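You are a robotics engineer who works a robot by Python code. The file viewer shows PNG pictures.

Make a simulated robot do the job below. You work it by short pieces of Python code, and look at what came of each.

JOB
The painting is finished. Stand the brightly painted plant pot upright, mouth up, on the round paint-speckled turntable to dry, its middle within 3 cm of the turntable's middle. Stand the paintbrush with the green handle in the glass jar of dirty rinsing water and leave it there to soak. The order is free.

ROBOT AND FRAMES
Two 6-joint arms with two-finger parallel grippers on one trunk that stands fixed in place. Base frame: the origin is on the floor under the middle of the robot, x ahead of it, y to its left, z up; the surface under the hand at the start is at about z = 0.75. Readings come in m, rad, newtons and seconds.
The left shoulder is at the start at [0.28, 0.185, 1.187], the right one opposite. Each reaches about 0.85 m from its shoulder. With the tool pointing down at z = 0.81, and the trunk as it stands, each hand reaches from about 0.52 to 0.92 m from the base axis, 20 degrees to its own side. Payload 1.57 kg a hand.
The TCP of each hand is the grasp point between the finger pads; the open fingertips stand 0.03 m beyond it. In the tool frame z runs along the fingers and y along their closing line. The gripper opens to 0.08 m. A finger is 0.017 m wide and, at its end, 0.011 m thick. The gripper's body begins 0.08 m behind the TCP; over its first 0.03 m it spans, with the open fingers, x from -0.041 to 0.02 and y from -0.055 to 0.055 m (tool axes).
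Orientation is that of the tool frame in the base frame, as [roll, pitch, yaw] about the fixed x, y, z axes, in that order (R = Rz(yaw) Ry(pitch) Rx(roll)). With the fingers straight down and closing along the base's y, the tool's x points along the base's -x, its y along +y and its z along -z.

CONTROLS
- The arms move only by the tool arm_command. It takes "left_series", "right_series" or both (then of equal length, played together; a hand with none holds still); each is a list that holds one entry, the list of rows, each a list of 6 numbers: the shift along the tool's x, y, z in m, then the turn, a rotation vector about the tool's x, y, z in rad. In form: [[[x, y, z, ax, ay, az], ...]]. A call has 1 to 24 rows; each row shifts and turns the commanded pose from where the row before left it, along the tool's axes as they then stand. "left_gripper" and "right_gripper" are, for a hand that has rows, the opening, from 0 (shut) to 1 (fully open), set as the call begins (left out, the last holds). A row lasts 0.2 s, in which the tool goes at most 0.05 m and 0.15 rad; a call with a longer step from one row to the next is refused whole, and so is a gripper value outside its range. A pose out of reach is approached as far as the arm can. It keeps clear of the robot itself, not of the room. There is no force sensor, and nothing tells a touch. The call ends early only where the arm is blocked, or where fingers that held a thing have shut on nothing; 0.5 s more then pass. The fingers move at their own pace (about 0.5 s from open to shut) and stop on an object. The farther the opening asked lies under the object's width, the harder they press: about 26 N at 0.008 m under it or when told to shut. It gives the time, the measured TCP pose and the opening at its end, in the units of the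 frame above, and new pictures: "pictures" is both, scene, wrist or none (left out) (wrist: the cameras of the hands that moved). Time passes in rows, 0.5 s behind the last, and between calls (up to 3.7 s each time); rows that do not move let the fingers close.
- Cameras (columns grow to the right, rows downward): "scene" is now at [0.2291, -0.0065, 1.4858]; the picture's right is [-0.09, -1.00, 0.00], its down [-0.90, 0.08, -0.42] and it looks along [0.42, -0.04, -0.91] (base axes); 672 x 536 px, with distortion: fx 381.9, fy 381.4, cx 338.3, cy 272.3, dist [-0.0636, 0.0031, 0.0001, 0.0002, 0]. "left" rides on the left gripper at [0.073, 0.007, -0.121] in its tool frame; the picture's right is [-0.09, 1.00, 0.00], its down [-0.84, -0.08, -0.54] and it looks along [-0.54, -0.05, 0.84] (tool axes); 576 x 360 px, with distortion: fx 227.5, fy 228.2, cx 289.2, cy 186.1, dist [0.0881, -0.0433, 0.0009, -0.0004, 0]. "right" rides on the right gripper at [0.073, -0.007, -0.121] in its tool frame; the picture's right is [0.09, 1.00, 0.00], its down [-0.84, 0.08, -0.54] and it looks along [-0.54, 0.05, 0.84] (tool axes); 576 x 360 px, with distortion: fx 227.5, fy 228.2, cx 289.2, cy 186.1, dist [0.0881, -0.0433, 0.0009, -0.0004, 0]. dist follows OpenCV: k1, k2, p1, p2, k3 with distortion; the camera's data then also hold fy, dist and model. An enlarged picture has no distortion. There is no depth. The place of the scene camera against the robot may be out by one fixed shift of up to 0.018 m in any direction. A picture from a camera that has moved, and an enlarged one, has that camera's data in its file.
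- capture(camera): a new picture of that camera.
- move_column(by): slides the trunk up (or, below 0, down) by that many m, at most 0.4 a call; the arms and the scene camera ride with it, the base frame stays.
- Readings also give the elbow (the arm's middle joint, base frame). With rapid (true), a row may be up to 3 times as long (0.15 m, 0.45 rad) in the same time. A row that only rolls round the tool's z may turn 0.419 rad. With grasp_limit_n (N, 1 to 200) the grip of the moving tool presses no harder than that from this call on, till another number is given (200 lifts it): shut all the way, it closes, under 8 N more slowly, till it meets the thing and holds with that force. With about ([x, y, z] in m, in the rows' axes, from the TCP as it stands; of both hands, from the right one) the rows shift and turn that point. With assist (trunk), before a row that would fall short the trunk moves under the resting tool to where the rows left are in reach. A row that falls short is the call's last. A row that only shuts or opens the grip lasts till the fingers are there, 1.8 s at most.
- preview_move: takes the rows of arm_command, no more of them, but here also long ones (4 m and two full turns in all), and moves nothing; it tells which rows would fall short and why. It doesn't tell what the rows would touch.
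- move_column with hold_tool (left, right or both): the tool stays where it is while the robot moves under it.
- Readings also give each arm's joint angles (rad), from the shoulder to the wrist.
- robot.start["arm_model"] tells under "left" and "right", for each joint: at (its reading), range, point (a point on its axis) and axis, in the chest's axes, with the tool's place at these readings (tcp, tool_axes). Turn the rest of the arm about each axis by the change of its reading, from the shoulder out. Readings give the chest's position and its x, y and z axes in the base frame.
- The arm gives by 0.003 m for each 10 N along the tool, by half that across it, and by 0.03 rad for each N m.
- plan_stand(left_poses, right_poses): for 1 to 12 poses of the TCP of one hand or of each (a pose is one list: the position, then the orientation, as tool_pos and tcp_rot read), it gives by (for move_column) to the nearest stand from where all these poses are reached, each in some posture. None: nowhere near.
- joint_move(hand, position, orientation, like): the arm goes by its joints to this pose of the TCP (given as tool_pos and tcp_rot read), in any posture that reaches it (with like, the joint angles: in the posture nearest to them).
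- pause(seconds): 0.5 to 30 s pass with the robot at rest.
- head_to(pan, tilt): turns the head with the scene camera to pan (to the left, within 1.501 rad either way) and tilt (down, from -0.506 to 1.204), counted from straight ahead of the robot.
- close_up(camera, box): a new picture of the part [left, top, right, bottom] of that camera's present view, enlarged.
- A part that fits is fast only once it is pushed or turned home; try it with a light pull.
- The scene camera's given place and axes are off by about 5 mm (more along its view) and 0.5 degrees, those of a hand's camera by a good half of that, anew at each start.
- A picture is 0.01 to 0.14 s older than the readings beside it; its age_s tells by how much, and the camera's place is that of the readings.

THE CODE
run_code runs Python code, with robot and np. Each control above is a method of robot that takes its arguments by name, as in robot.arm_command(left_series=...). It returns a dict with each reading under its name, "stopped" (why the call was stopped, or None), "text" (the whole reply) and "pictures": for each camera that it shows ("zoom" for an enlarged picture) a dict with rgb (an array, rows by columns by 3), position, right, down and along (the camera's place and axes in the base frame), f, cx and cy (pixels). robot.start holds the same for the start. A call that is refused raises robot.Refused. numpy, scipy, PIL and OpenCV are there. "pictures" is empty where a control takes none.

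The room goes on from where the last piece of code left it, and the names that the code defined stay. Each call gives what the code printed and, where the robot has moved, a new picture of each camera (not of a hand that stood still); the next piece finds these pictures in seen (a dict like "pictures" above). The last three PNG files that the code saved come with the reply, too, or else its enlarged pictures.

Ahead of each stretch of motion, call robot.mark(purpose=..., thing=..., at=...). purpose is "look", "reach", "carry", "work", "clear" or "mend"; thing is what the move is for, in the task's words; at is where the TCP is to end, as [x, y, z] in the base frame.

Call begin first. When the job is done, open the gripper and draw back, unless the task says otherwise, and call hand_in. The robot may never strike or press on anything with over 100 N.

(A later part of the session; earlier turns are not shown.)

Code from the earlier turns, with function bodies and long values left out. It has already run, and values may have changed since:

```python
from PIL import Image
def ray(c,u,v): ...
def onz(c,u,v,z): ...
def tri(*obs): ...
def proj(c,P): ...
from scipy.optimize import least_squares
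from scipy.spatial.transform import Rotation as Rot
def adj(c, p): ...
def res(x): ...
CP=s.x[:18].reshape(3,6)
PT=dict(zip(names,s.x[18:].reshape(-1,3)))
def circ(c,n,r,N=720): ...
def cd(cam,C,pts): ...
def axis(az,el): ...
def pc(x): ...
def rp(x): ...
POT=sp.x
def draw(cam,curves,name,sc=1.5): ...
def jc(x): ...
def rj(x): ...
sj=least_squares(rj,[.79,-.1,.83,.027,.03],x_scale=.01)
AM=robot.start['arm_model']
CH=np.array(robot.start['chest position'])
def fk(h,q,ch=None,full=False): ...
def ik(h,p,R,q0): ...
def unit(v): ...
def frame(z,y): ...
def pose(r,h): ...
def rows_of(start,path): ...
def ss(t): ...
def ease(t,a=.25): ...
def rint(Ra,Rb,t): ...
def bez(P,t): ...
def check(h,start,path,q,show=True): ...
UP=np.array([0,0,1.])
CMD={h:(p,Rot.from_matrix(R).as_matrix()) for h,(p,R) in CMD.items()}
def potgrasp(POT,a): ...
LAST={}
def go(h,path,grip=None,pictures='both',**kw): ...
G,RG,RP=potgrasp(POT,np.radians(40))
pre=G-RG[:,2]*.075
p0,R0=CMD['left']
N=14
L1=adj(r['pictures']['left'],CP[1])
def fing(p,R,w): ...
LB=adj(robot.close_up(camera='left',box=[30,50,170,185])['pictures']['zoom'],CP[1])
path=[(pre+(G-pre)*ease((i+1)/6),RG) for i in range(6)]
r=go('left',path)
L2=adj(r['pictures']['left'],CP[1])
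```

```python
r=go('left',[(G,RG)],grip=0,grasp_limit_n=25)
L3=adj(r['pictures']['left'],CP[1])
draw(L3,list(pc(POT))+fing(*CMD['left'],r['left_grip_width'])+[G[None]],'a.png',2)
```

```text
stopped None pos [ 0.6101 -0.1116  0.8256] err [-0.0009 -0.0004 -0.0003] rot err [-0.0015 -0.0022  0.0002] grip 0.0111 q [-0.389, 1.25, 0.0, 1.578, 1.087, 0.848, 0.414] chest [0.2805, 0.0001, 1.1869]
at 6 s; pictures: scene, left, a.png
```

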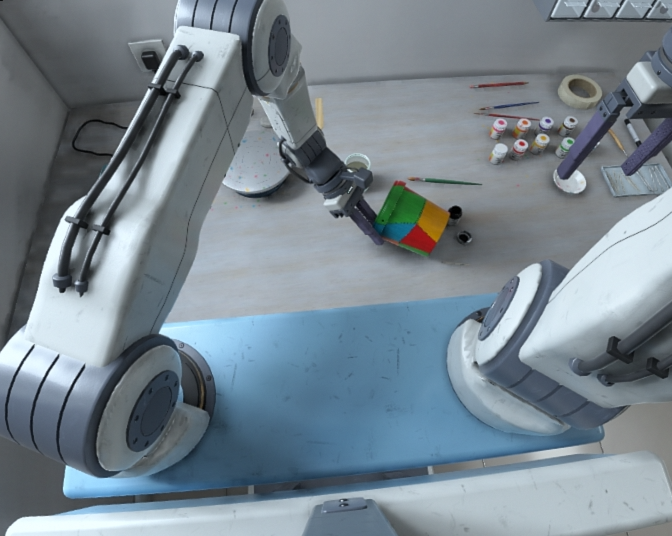

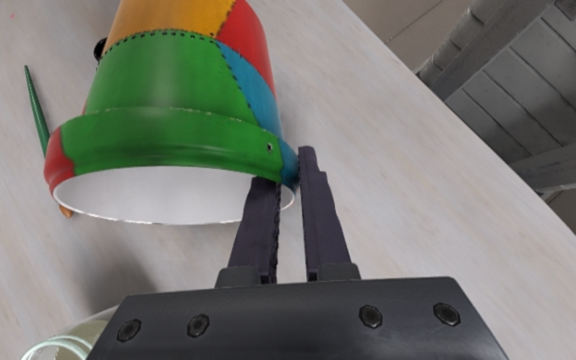

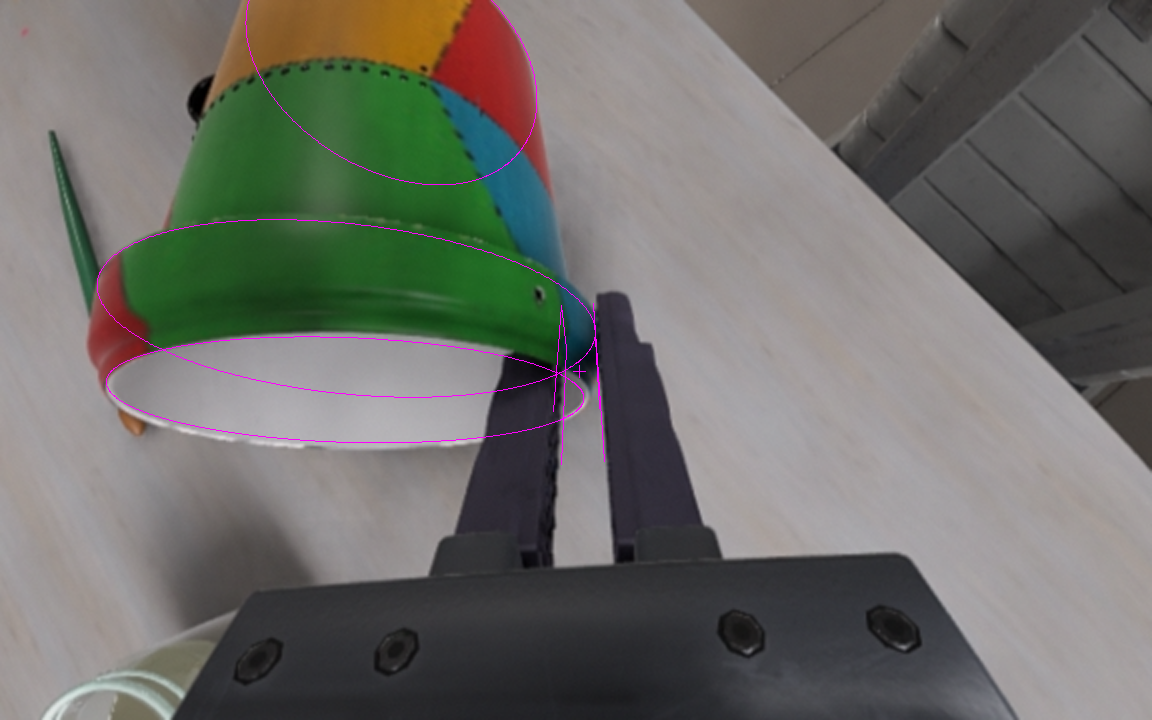

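```python
RPf=Rot.from_euler('z',55,degrees=True).as_matrix();D=RPf@RP.T
Gf=PT['uc']+UP*POT[6]+D@(G-POT[:3]);RF=D@RG
def held(p,R):return [(C-G)@RG@R.T+p for C in pc(POT)]
M=G+np.array([0.003,.02,.11]);RM=rint(RG,RF,.12);N=8
path=[(bez([G,G+UP*.06,M],ease((i+1)/N,.35)),rint(RG,RM,ss((i-2)/(N-3)))) for i in range(N)]
print([round(min(C[:,2].min() for C in held(*x)),3) for x in path])
robot.mark(purpose='carry',thing='brightly painted plant pot',at=[float(v) for v in Gf])
r=go('left',path)
L4=adj(r['pictures']['left'],CP[1])
draw(L4,held(*CMD['left']),'a.png',2)
```

```text
[np.float64(0.755), np.float64(0.767), np.float64(0.787), np.float64(0.808), np.float64(0.824), np.float64(0.837), np.float64(0.843), np.float64(0.845)]
stopped None pos [ 0.6145 -0.0928  0.9366] err [ 0.0005 -0.0016  0.0007] rot err [ 0.0029  0.0005 -0.0006] grip 0.0111 q [-0.414, 0.874, 0.0, 1.805, 0.859, 0.775, 0.679] chest [0.2805, 0.0002, 1.1869]
at 8 s; pictures: scene, left, a.png
```

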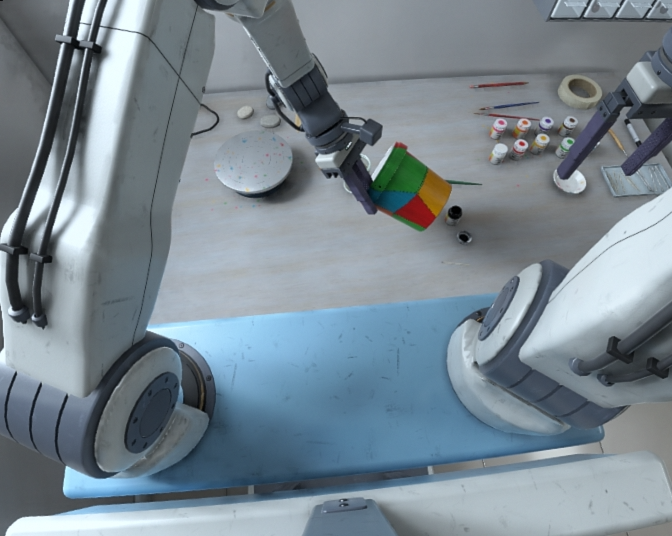

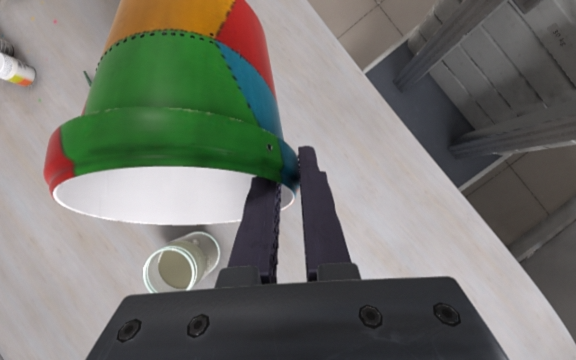

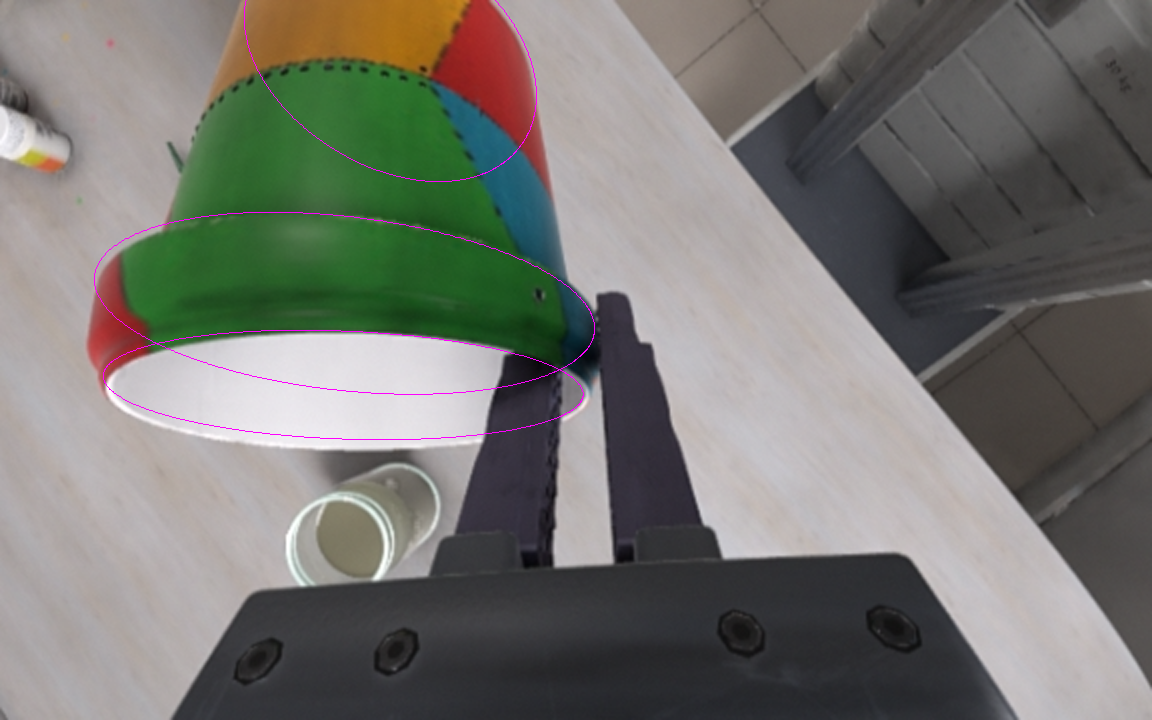

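```python
H=Gf+UP*.025;N=18
path=[(bez([M,M+[.01,.1,.06],H+[-.04,-.03,.05],H],ease((i+1)/N)),rint(RM,RF,ease((i+1)/(N-1)))) for i in range(N)]
JAR=sj.x
print([round(float(min(C[:,2].min() for C in held(*x))),3) for x in path])
dj=min(np.linalg.norm(np.vstack(held(*x))-JAR[:3],axis=1).min() for x in path);print('to jar',dj)
check('left',CMD['left'],path,r['left_joint angles'],show=False)
assert dj>.06
r=go('left',path)
L5=adj(r['pictures']['left'],CP[1])
draw(L5,held(*CMD['left'])+[circ(PT['uc'],UP,.09)],'a.png',2)
SA=adj(robot.close_up(camera='scene',box=[170,70,330,210])['pictures']['zoom'],CP[0])
RA=adj(robot.close_up(camera='right',box=[400,190,560,320])['pictures']['zoom'],CP[2])
draw(SA,held(*CMD['left'])+[circ(PT['uc'],UP,.09)],'b.png',1.5)
draw(RA,held(*CMD['left'])+[circ(PT['uc'],UP,.09)],'c.png',2)
```

```text
[0.845, 0.846, 0.847, 0.849, 0.851, 0.852, 0.853, 0.853, 0.853, 0.852, 0.85, 0.848, 0.846, 0.842, 0.839, 0.835, 0.832, 0.831]
to jar 0.07922033745191177
max step 0.027205325259671974 0.09941572886722848
stopped None pos [0.7808 0.1642 0.9526] err [-0.0005 -0.0001  0.0003] rot err [-0.0013 -0.0034 -0.0013] grip 0.0111 q [-0.323, 0.887, 0.0, 1.784, -1.283, 0.7, 2.403] chest [0.2805, 0.0002, 1.1869]
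at 12 s; pictures: scene, left, a.png, b.png, c.png
```

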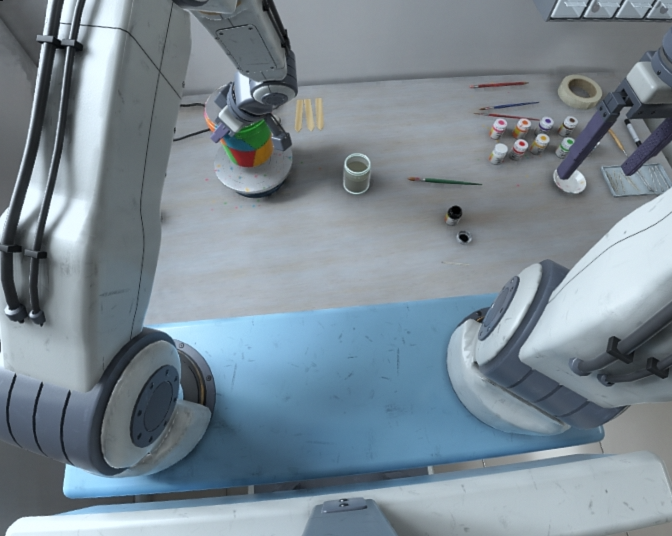

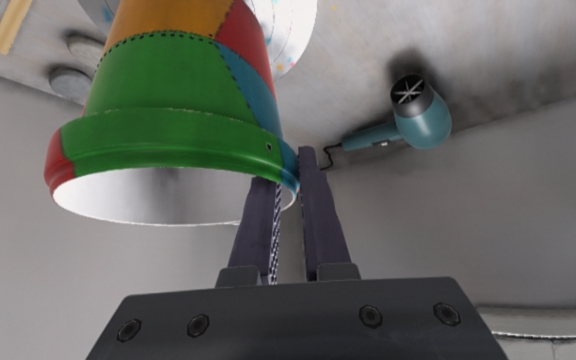

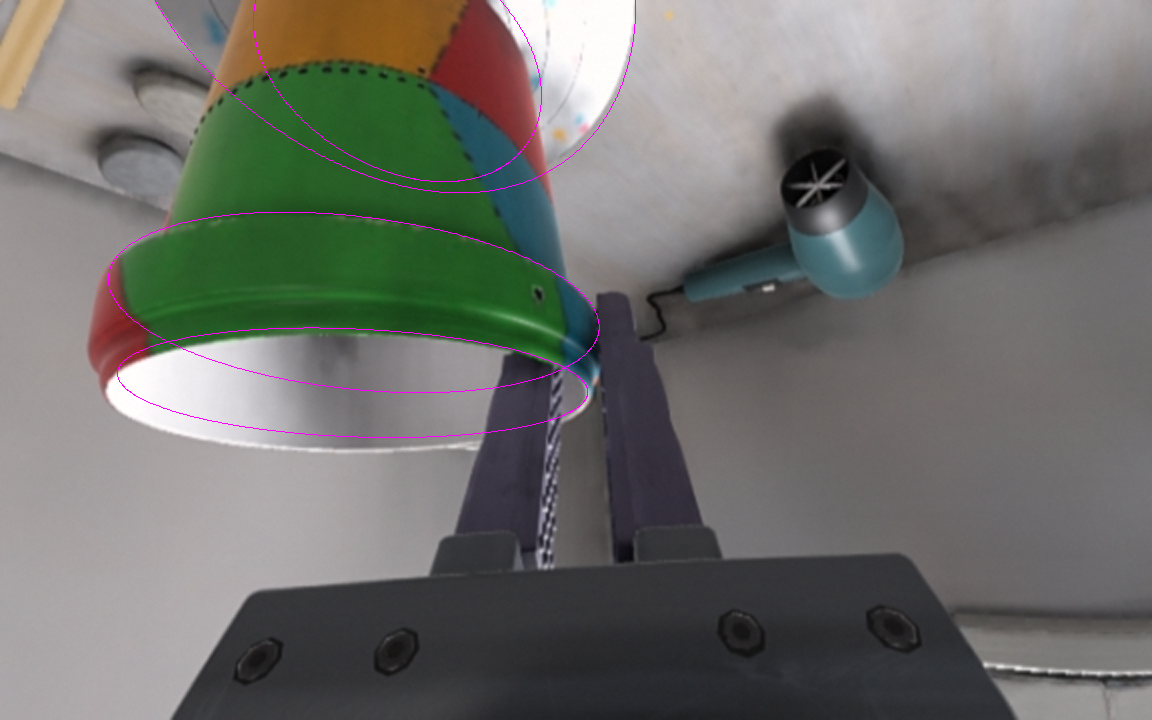

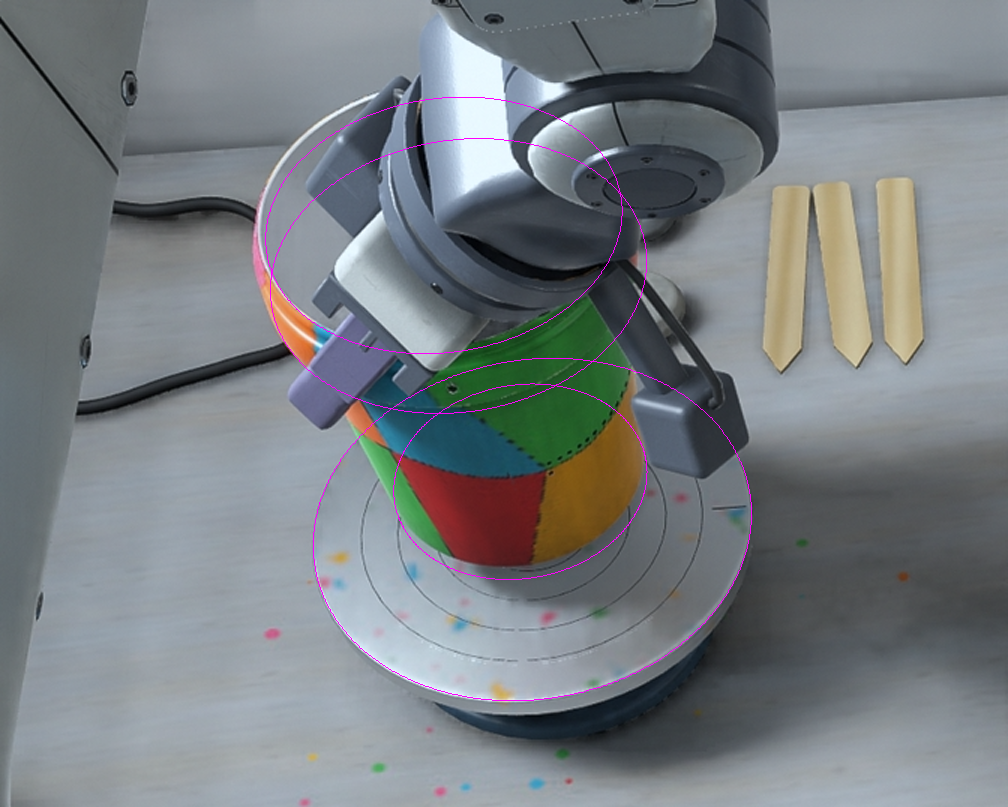

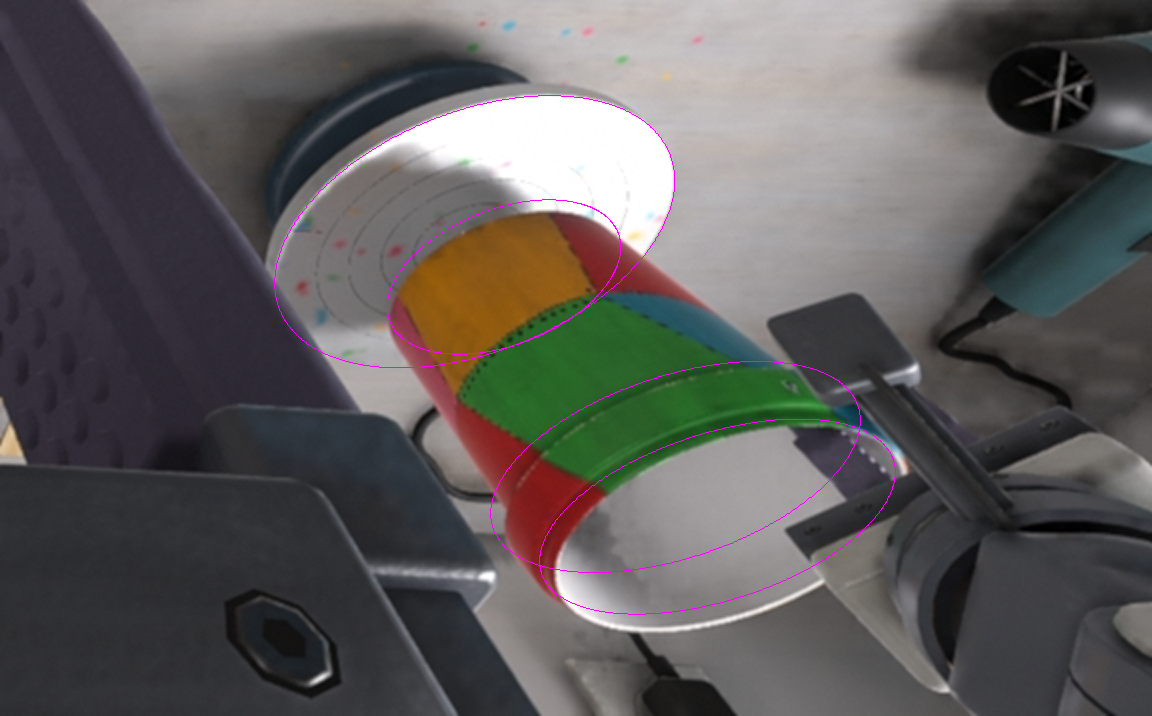

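```python
def un(p,s):return (np.array(p,float)+.5)/s-.5
o_m=[(RA,un([(555,572),(570,528),(606,492),(660,460),(720,438),(780,426),(580,615),(650,631),(730,620),(810,587),(906,468)],2)),(SA,un([(370,94),(320,122),(280,165),(257,225),(270,280),(310,325)],1.5))]
o_b=[(RA,un([(400,290),(430,258),(470,232),(510,217),(550,212),(590,217)],2)),(SA,un([(420,540),(452,557),(490,565),(533,564),(580,550),(620,520),(640,485)],1.5))]
o_c=[(RA,un([(520,483),(545,455),(600,418),(660,388),(730,369)],2))]
def pc2(x):
    c=x[:3];n=unit([x[3],x[4],1]);return circ(c,n,POT[5]),circ(c-n*POT[6],n,POT[7]),circ(c-n*POT[8],n,POT[9])
def rp2(x):
    r=[]
    for C,o in zip(pc2(x),(o_m,o_b,o_c)):
        for cam,p in o:r+=cd(cam,C,p)
    return r
s2=least_squares(rp2,[.838,.138,.96,0.001,0.001],x_scale=.01);print(s2.x,np.round(s2.fun,1))
n2=unit([*s2.x[3:5],1]);B2=s2.x[:3]-n2*POT[6];print('base',B2,pc2(s2.x)[1][:,2].min())
print('dot',tri((SA,*un((452,388),1.5)),(RA,*un((790,385),2))),'pred',(PT['dot']-G)@RG@RF.T+H)
print('junc',tri((SA,*un((546,469),1.5)),(RA,*un((598,294),2))),'pred',(PT['junc']-G)@RG@RF.T+H)
draw(SA,pc2(s2.x),'b.png',1.5);draw(RA,pc2(s2.x),'c.png',2);draw(L5,pc2(s2.x),'a.png',2)
```

```text
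[ 0.8339  0.1365  0.963  -0.038   0.0107] [0.5 1.7 1.6 0.9 0.  0.4 0.7 0.9 0.8 0.2 0.6 1.6 0.6 0.9 0.  0.2 2.3 0.1
 0.9 0.9 0.7 0.8 0.  1.4 0.3 0.4 0.  1.1 1.5 0.8 0.2 0.7 2.  0.9 0.1]
base [0.8388 0.1351 0.8362] 0.8341659885200694
dot (array([0.7698, 0.1344, 0.946 ]), [3.781167904122495e-05, 3.781167904118619e-05]) pred [0.7694 0.1322 0.9447]
junc (array([0.7871, 0.1142, 0.8866]), [0.00011690641357201243, 0.00011690641357210387]) pred [0.7851 0.1125 0.8831]
at 12 s; pictures: b.png, c.png, a.png
```

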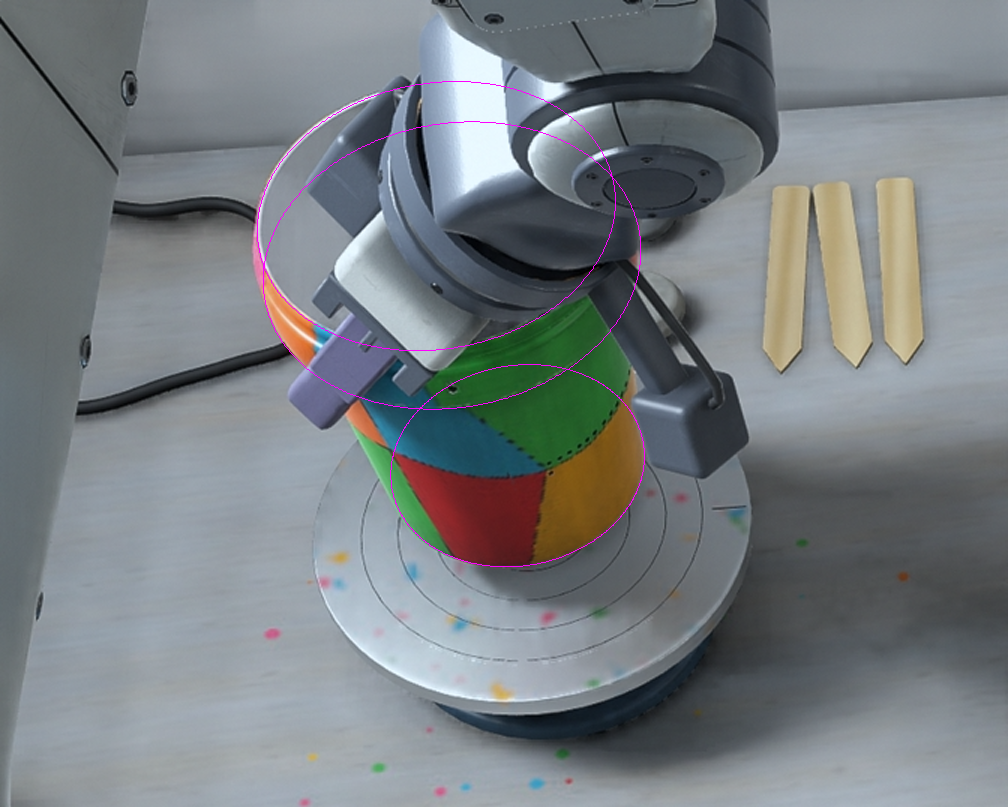

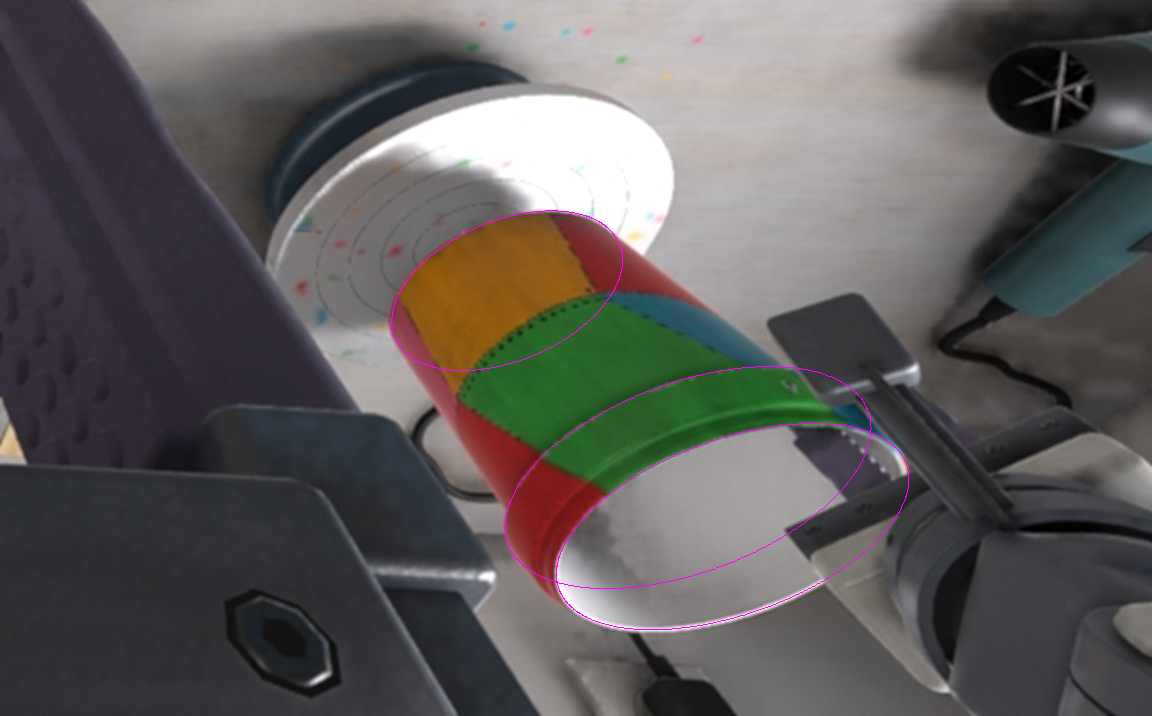

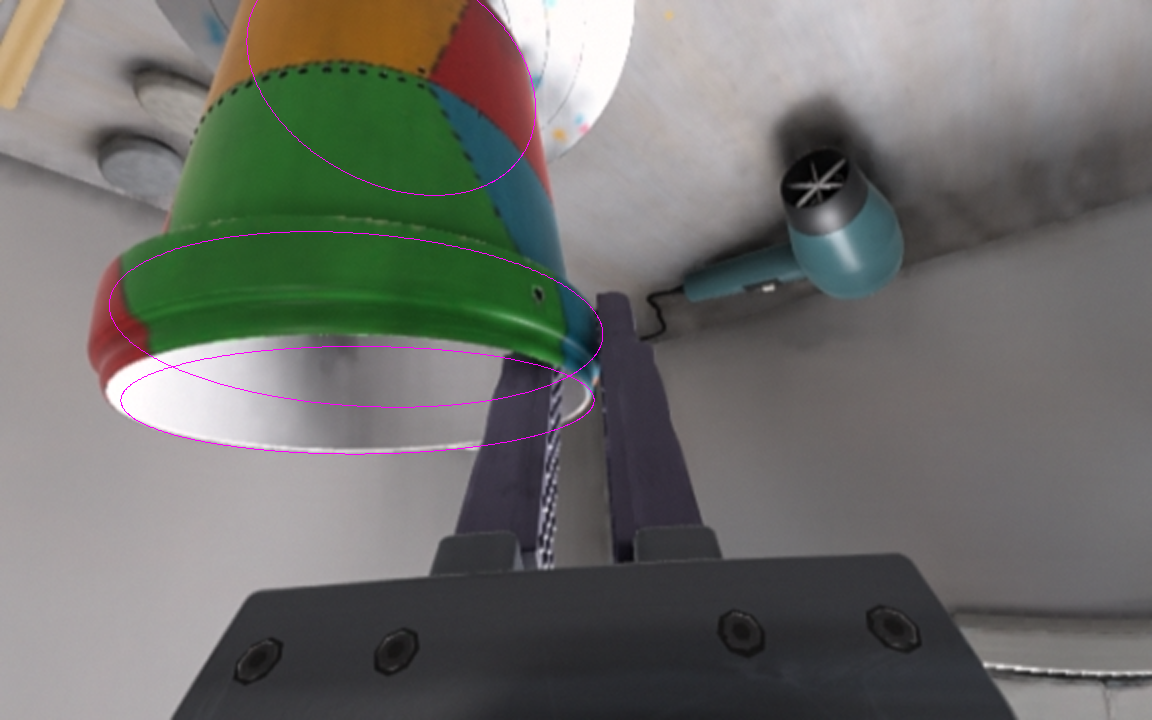

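```python
Dc=Rot.from_rotvec(np.cross(n2,UP)).as_matrix()
Pp=PT['uc']+UP*.0003+Dc@(H-B2);Rp=Dc@RF;print(Pp)
robot.mark(purpose='carry',thing='brightly painted plant pot',at=[float(v) for v in Pp])
path=[(H+(Pp-H)*t,rint(RF,Rp,min(1,t*1.2))) for t in (.15,.4,.65,.83,.94,1)]
r=go('left',path)
SB=adj(robot.close_up(camera='scene',box=[170,70,330,210])['pictures']['zoom'],CP[0])
RB=adj(robot.close_up(camera='right',box=[400,190,560,320])['pictures']['zoom'],CP[2])
goal=pc2(np.r_[PT['uc']+UP*POT[6],0,0])
draw(SB,goal,'b.png',1.5);draw(RB,goal,'c.png',2)
```

```text
[0.7822 0.163  0.9247]
stopped None pos [0.7829 0.1623 0.9265] err [ 0.0007 -0.0007  0.0018] rot err [-0.0058 -0.0019  0.0022] grip 0.0111 q [-0.321, 0.96, 0.0, 1.731, -1.258, 0.698, 2.374] chest [0.2805, 0.0002, 1.1869]
at 14 s; pictures: scene, left, b.png, c.png
```

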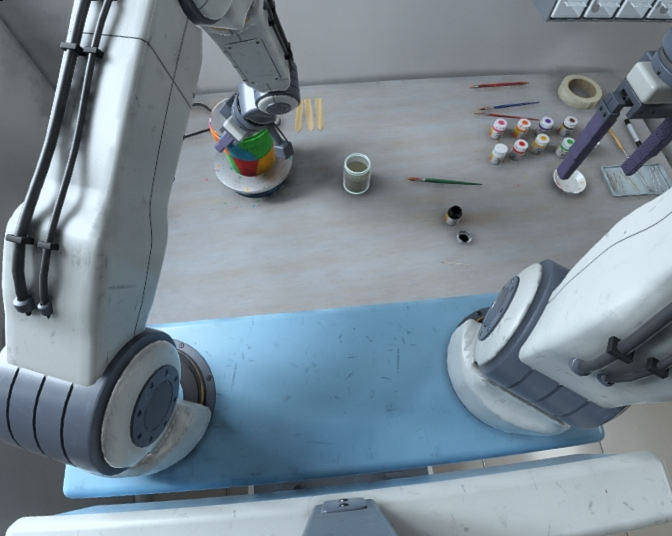

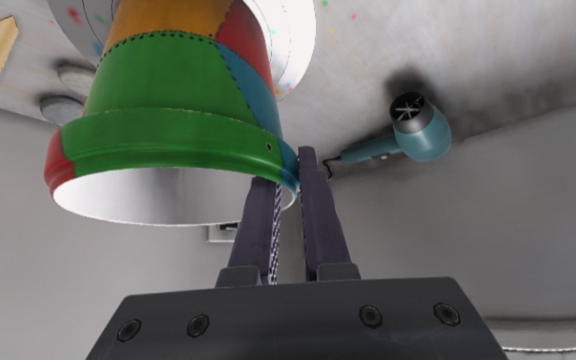

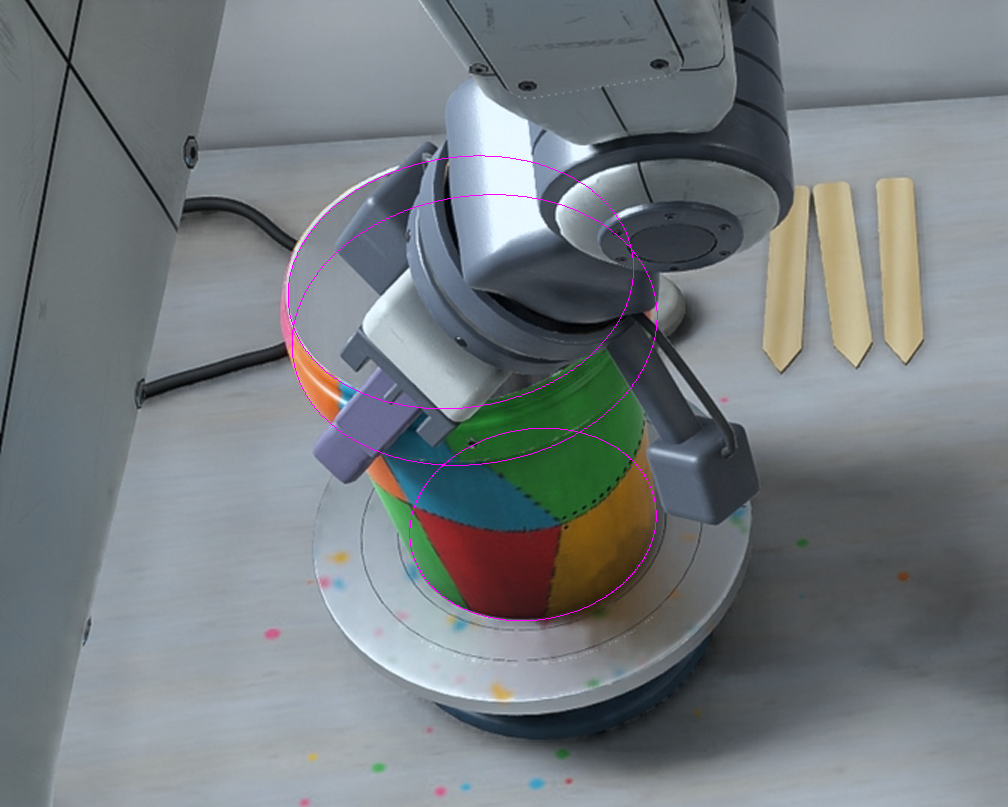

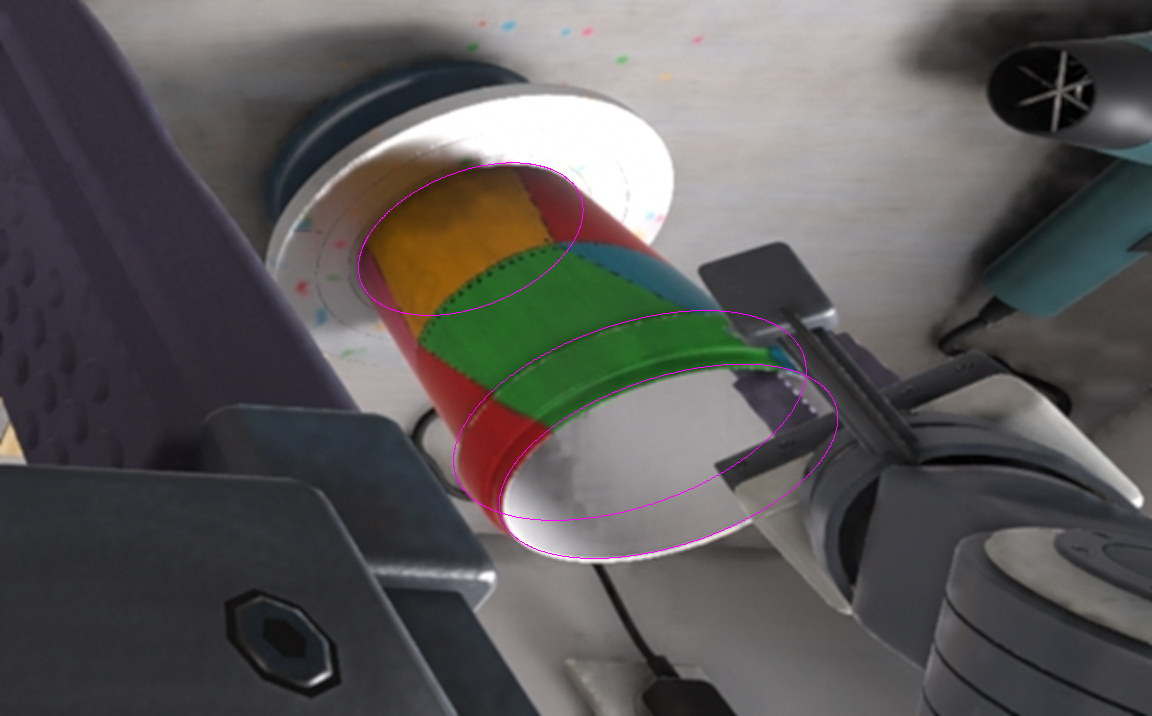

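```python
E=np.array([.65,.22,1.05]);RD=frame([0,0,-1.],np.array([0,1.,0]))
robot.mark(purpose='clear',thing='brightly painted plant pot',at=[float(v) for v in E])
out=Pp-Rp[:,2]*.07;N=16
path=[(Pp,Rp)]*4+[(bez([Pp,Pp-Rp[:,2]*.09,Pp-Rp[:,2]*.15,E],ease((i+1)/N)),rint(Rp,RD,ease((i-3)/(N-4),.2))) for i in range(N)]
check('left',CMD['left'],path,r['left_joint angles'],show=False)
for p,R in path[4:]:
    tips=[p+R@np.array([x,y,.03]) for x in(-.009,.009) for y in(-.022,.022)]
    print(np.round([np.linalg.norm((t-PT['uc'])[:2]) for t in tips],3),round(min(t[2] for t in tips),3))
```

```text
max step 0.02585602063131312 0.12014257348601486
[0.042 0.084 0.039 0.082] 0.897
[0.039 0.083 0.038 0.082] 0.904
[0.038 0.082 0.04  0.083] 0.914
[0.038 0.082 0.044 0.085] 0.928
[0.043 0.084 0.052 0.089] 0.942
[0.051 0.088 0.062 0.096] 0.955
[0.061 0.093 0.074 0.103] 0.967
[0.072 0.1   0.087 0.112] 0.977
[0.084 0.109 0.1   0.122] 0.987
[0.097 0.12  0.113 0.134] 0.996
[0.112 0.134 0.129 0.149] 1.003
[0.131 0.153 0.147 0.167] 1.01
[0.152 0.173 0.168 0.188] 1.014
[0.17  0.19  0.187 0.206] 1.018
[0.183 0.202 0.2   0.218] 1.019
[0.187 0.206 0.204 0.222] 1.02
at 14 s; pictures: none, as the robot has not moved
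```

```python
r=go('left',path,grip=.55)
SB=adj(robot.close_up(camera='scene',box=[170,70,330,210])['pictures']['zoom'],CP[0])
RB=adj(robot.close_up(camera='right',box=[400,190,560,320])['pictures']['zoom'],CP[2])
draw(SB,goal,'b.png',1.5);draw(RB,goal,'c.png',1.5)
SJ=adj(robot.close_up(camera='scene',box=[305,130,415,218])['pictures']['zoom'],CP[0]);draw(SJ,jc(JAR),'a.png',1.5)
```

```text
stopped None pos [0.6502 0.2196 1.0498] err [ 0.0002 -0.0004 -0.0002] rot err [-0.0016  0.001  -0.0046] grip 0.0443 q [0.094, 0.391, 0.0, 2.058, 0.003, 0.691, -0.099] chest [0.2805, 0.0002, 1.1869]
at 19 s; pictures: scene, left, b.png, c.png, a.png
```

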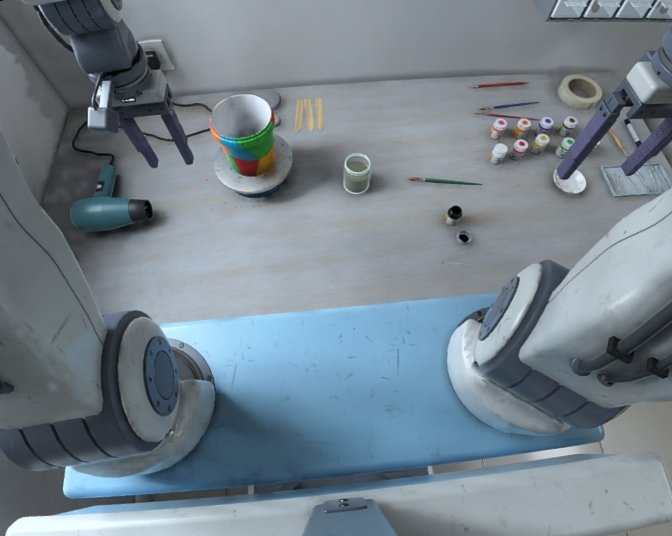

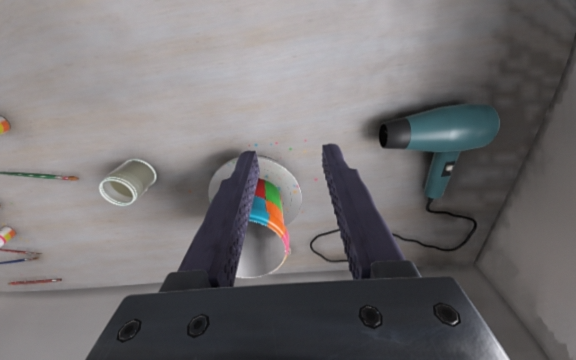

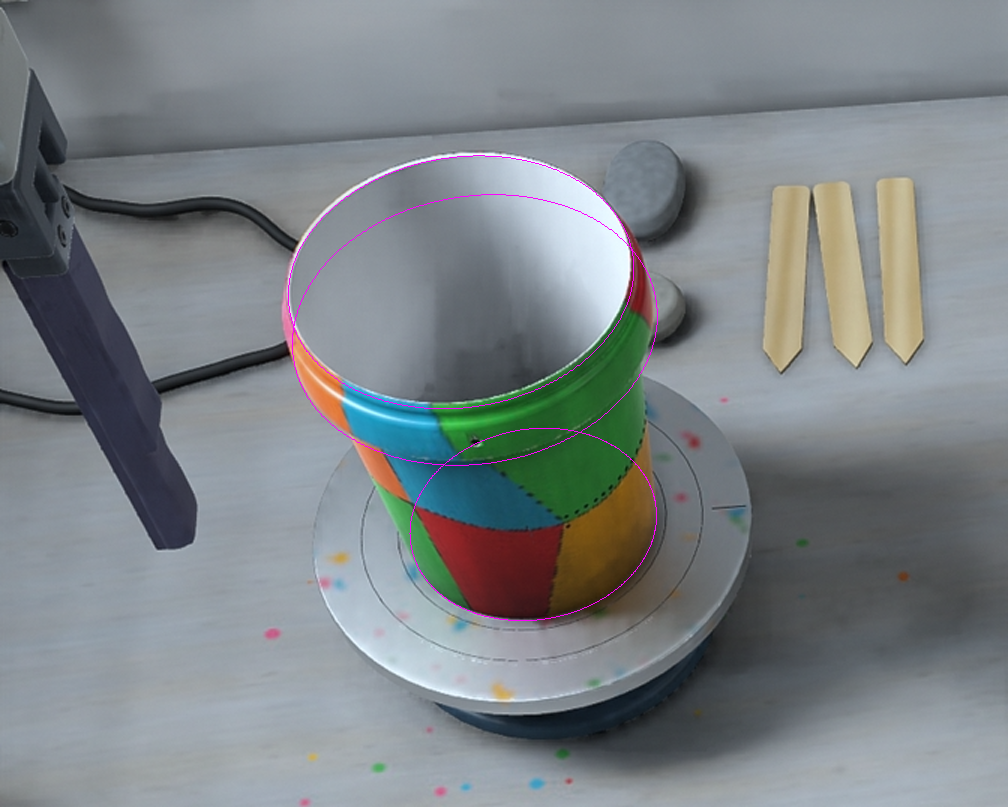

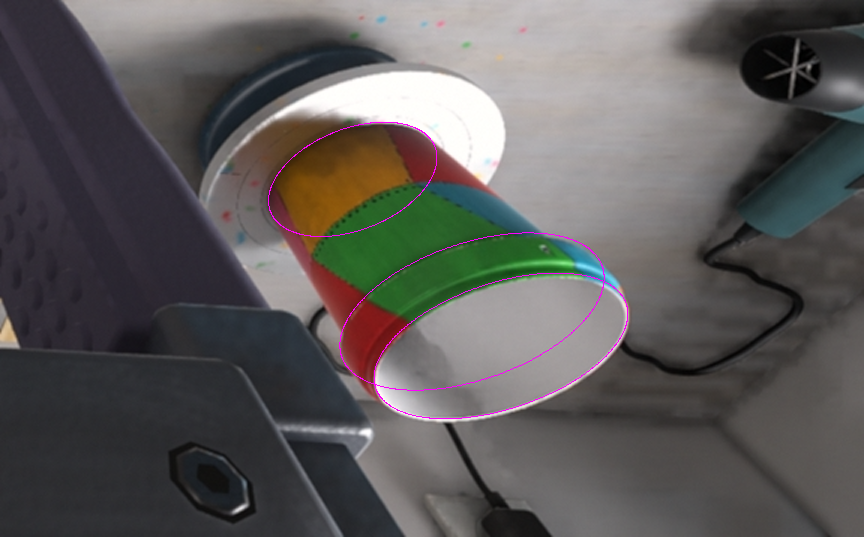

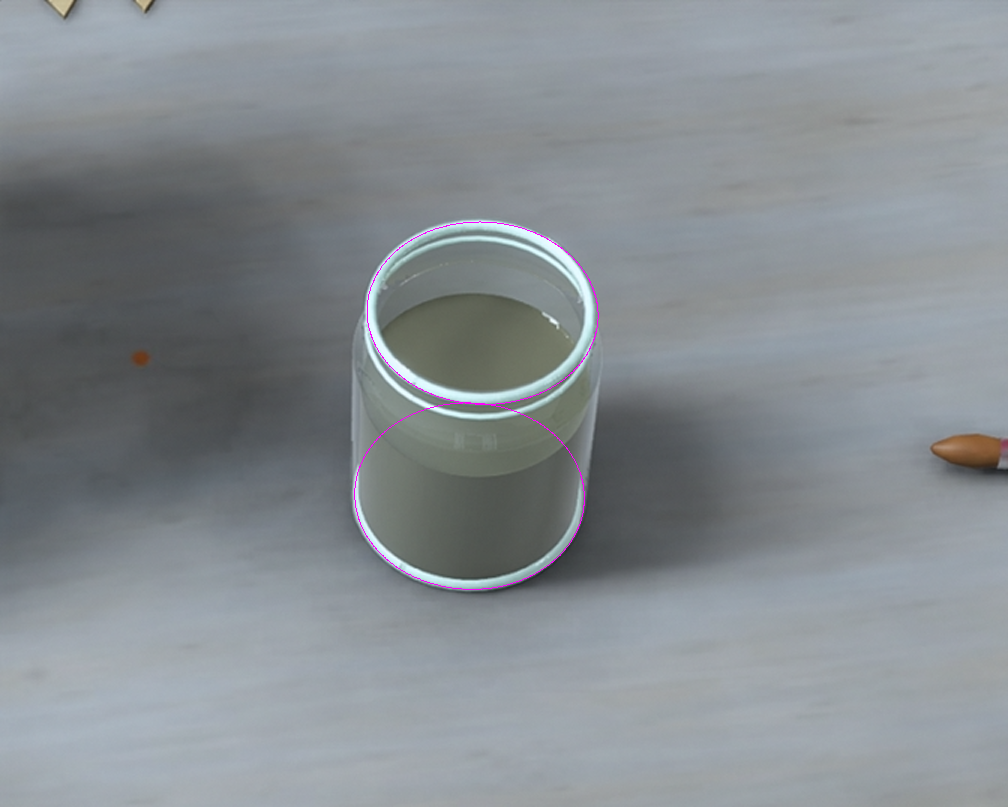

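```python
TZ=.7512
b=unit((PT['btip']-PT['bend'])*[1,1,0]);b3=unit(PT['btip']-PT['bend'])
c=np.radians(10);zt=-UP*np.cos(c)+b*np.sin(c);xt=b*np.cos(c)+UP*np.sin(c)
RGb=np.stack([xt,np.cross(zt,xt),zt],1)
gp=PT['btip']-b3*.106;tipc=np.array([gp[0],gp[1],TZ+.0025]);Gb=tipc-zt*.03;print(gp,Gb)
preb=Gb-zt*.045
p0,R0=CMD['right'];N=18
pathA=[(bez([p0,preb-zt*.14,preb],ease((i+1)/N)),rint(R0,RGb,ease((i+1)/(N-1),.2))) for i in range(N)]
qg=check('right',CMD['right'],pathA+[(Gb,RGb)],AM['right']['at'])
def segd(a,b,c,d):
    A=np.linspace(a,b,60)[:,None];B=np.linspace(c,d,60)[None];return np.linalg.norm(A-B,axis=2).min()
def final(psi,lean,tip_t,b_t):
    h=np.array([np.cos(psi),np.sin(psi),0]);bd=-UP*np.cos(lean)-h*np.sin(lean);y=np.cross(UP,h)
    R=frame(bd,y)@frame(b_t,np.array([0,1.,0])).T
    tip=np.array([JAR[0],JAR[1],.759])-h*.017
    return tip-R@tip_t,R,bd,tip
tip_t=RGb.T@(PT['btip']-Gb);b_t=RGb.T@b3
for psi in(-50,-30,35):
    P,R,bd,tip=final(np.radians(psi),np.radians(26),tip_t,b_t);Hh=P-bd*.10;N=20;print('---',psi)
    path=[(bez([Gb,Gb+UP*.16,Hh+UP*.03,Hh],ease((i+1)/N)),rint(RGb,R,ease((i-1)/(N-2),.2))) for i in range(N)]
    q=check('right',(Gb,RGb),path+[(P,R)],qg)
    pts=fk('right',q,full=True)[2];print(pts[3:])
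    for cam in(SJ['position'],seen['left']['position']):print('view',[round(segd(cam,JAR[:3],u,v),3) for u,v in[(pts[1],pts[3]),(pts[4],pts[5]),(pts[5],P-R[:,2]*.08)]])
zb=robot.close_up(camera='scene',box=[455,65,640,190])
LJ=adj(robot.close_up(camera='left',box=[75,150,180,216])['pictures']['zoom'],CP[1]);draw(LJ,jc(JAR),'a.png',1.5);Image.fromarray(zb['pictures']['zoom']['rgb']).save('b.png')
```

```text
[ 0.7656 -0.3261  0.7544] [ 0.7647 -0.3312  0.7832]
max step 0.045000000000000005 0.12859201185159752
1 [ 0.52  -0.358  1.126] [ 0.63  0.05  0.    2.22  0.    0.87 -0.55] 0.0
3 [ 0.567 -0.359  1.092] [ 0.56  0.23  0.    2.12  0.02  0.81 -0.28] 0.0
5 [ 0.626 -0.358  1.044] [0.49 0.47 0.   1.96 0.05 0.77 0.02] 0.0
7 [ 0.676 -0.357  0.997] [0.45 0.67 0.   1.78 0.1  0.75 0.29] 0.0
9 [ 0.714 -0.354  0.951] [0.42 0.84 0.   1.62 0.14 0.75 0.54] 0.0
11 [ 0.742 -0.35   0.907] [0.4  0.99 0.   1.48 0.19 0.73 0.77] 0.0
13 [ 0.758 -0.345  0.864] [0.39 1.12 0.   1.39 0.24 0.7  0.99] 0.0
15 [ 0.763 -0.34   0.837] [0.39 1.19 0.   1.34 0.27 0.67 1.12] 0.0
17 [ 0.763 -0.339  0.828] [0.38 1.21 0.   1.33 0.28 0.66 1.13] 0.0
18 [ 0.765 -0.331  0.783] [0.37 1.32 0.   1.26 0.3  0.62 1.12] 0.0
--- -50
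max step 0.10000000000000003 0.09736761776585427
1 [ 0.765 -0.331  0.796] [0.37 1.29 0.   1.28 0.3  0.62 1.13] 0.0
3 [ 0.766 -0.325  0.831] [0.34 1.18 0.   1.38 0.24 0.6  1.17] 0.0
5 [ 0.772 -0.304  0.877] [0.25 1.03 0.   1.52 0.04 0.53 1.34] 0.0
7 [ 0.78  -0.272  0.916] [ 0.12  0.92  0.    1.62 -0.28  0.48  1.63] 0.0
9 [ 0.79  -0.234  0.943] [-0.03  0.86  0.    1.67 -0.61  0.52  1.94] 0.0
11 [ 0.799 -0.196  0.961] [-0.17  0.85  0.    1.67 -0.88  0.6   2.18] 0.0
13 [ 0.808 -0.163  0.969] [-0.29  0.88  0.    1.66 -1.08  0.71  2.33] 0.0
15 [ 0.813 -0.143  0.968] [-0.37  0.93  0.    1.65 -1.28  0.81  2.45] 0.0
17 [ 0.815 -0.137  0.963] [-0.42  0.98  0.    1.67 -1.44  0.89  2.54] 0.0
19 [ 0.815 -0.136  0.961] [-0.43  1.    0.    1.68 -1.5   0.92  2.57] 0.0
20 [ 0.787 -0.103  0.871] [-0.52  1.23  0.    1.59 -1.51  0.94  2.75] 0.0
[[ 0.5587 -0.0243  1.2648]
 [ 0.6135  0.0072  1.1875]
 [ 0.6678  0.0386  0.9996]
 [ 0.7047 -0.0054  0.9596]]
view [np.float64(0.046), np.float64(0.109), np.float64(0.046)]
view [np.float64(0.254), np.float64(0.026), np.float64(0.025)]
--- -30
max step 0.1 0.11222855665132
1 [ 0.765 -0.331  0.796] [0.37 1.29 0.   1.28 0.3  0.62 1.13] 0.0
3 [ 0.767 -0.325  0.831] [0.34 1.18 0.   1.38 0.25 0.59 1.15] 0.0
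5 [ 0.773 -0.303  0.877] [0.25 1.03 0.   1.54 0.08 0.49 1.25] 0.0
7 [ 0.783 -0.268  0.916] [ 0.12  0.91  0.    1.66 -0.24  0.4   1.51] 0.0
9 [ 0.795 -0.227  0.943] [-0.02  0.84  0.    1.73 -0.68  0.38  1.88] 0.0
11 [ 0.807 -0.187  0.961] [-0.16  0.82  0.    1.76 -1.08  0.43  2.22] 0.0
13 [ 0.817 -0.152  0.969] [-0.27  0.84  0.    1.78 -1.4   0.53  2.45] 0.0
15 [ 0.824 -0.13   0.968] [-0.35  0.88  0.    1.81 -1.69  0.64  2.62] 0.0
17 [ 0.826 -0.124  0.963] [-0.38  0.92  0.    1.85 -1.92  0.74  2.74] 0.0
19 [ 0.826 -0.123  0.961] [-0.38  0.94  0.    1.87 -2.    0.79  2.77] 0.0
20 [ 0.788 -0.101  0.871] [-0.47  1.17  0.    1.84 -2.07  0.9   3.  ] 0.0
[[ 0.5624 -0.0421  1.2838]
 [ 0.6047 -0.0208  1.196 ]
 [ 0.6278 -0.0091  0.9996]
 [ 0.6776 -0.0378  0.9596]]
view [np.float64(0.062), np.float64(0.059), np.float64(0.027)]
view [np.float64(0.278), np.float64(0.086), np.float64(0.043)]
--- 35
max step 0.10000000000000002 0.17240255410380492
1 [ 0.765 -0.331  0.796] [0.37 1.29 0.   1.28 0.3  0.62 1.13] 0.0
3 [ 0.767 -0.323  0.831] [0.35 1.18 0.   1.4  0.3  0.57 1.06] 0.0
5 [ 0.773 -0.295  0.877] [0.28 1.01 0.   1.61 0.34 0.4  0.83] 0.0
7 [ 0.783 -0.252  0.916] [0.18 0.87 0.   1.79 0.57 0.2  0.39] 0.0
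9 [ 0.794 -0.201  0.943] [ 0.07  0.79  0.    1.91  1.81  0.1  -1.06] 0.0
11 [ 0.806 -0.15   0.961] [-0.02  0.76  0.    1.98  2.66  0.24 -2.14] 0.0
13 [ 0.815 -0.106  0.969] [-0.08  0.78  0.    2.01  2.74  0.41 -2.48] 0.0
15 [ 0.822 -0.079  0.968] [-0.08  0.83  0.    2.    2.63  0.59 -2.71] 0.0
17 [ 0.823 -0.071  0.963] [-0.04  0.89  0.    1.98  2.47  0.71 -2.87] 0.0
19 [ 0.823 -0.07   0.961] [-0.02  0.91  0.    1.97  2.41  0.75 -2.93] 0.0
20 [ 0.787 -0.096  0.871] [ 0.05  1.15  0.    1.97  2.47  0.94 -3.12] 0.0
[[ 0.5941 -0.1993  1.2901]
 [ 0.6316 -0.2011  1.1976]
 [ 0.6362 -0.2014  0.9996]
 [ 0.6833 -0.1685  0.9596]]
view [np.float64(0.154), np.float64(0.128), np.float64(0.051)]
view [np.float64(0.396), np.float64(0.225), np.float64(0.093)]
at 19 s; pictures: a.png, b.png
```

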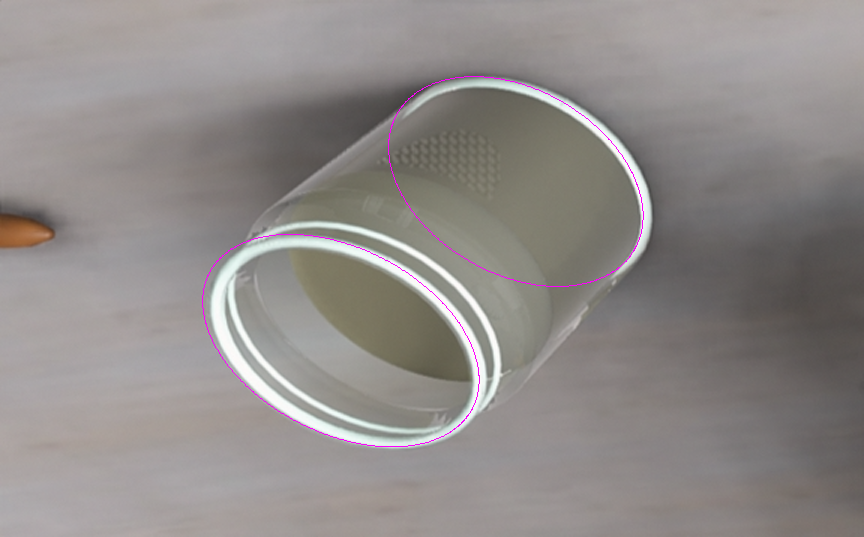

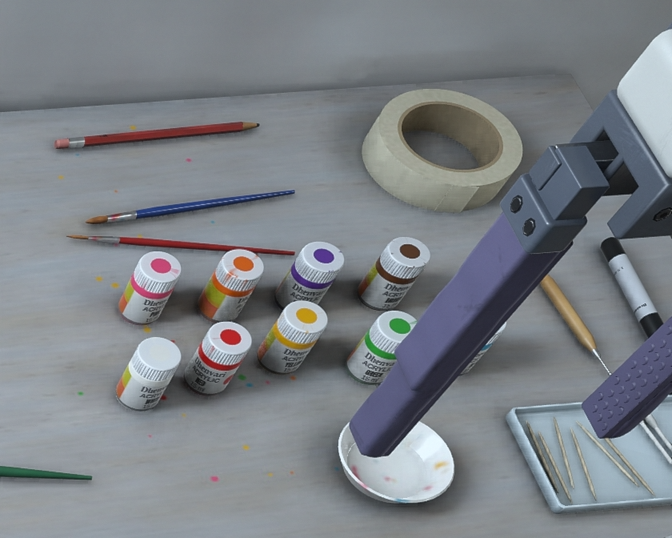

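```python
robot.mark(purpose='reach',thing='paintbrush with the green handle',at=[float(v) for v in Gb])
r=go('right',pathA,grip=.38)
R1=adj(r['pictures']['right'],CP[2])
R1z=adj(robot.close_up(camera='right',box=[130,0,450,240])['pictures']['zoom'],CP[2])
draw(R1z,[np.linspace(PT['bend'],PT['btip'],20),gp[None]]+fing(*CMD['right'],r['right_grip_width']),'a.png',2)
SC=adj(robot.close_up(camera='scene',box=[395,120,515,215])['pictures']['zoom'],CP[0])
draw(SC,[np.linspace(PT['bend'],PT['btip'],20),gp[None]]+fing(*CMD['right'],r['right_grip_width']),'b.png',1.5)
```

```text
stopped None pos [ 0.7634 -0.3379  0.8265] err [-0.      0.001  -0.0011] rot err [-0.0032  0.0022 -0.0019] grip 0.0305 q [0.382, 1.21, 0.0, 1.332, 0.278, 0.653, 1.138] chest [0.2805, 0.0002, 1.1869]
at 23 s; pictures: scene, right, a.png, b.png
```

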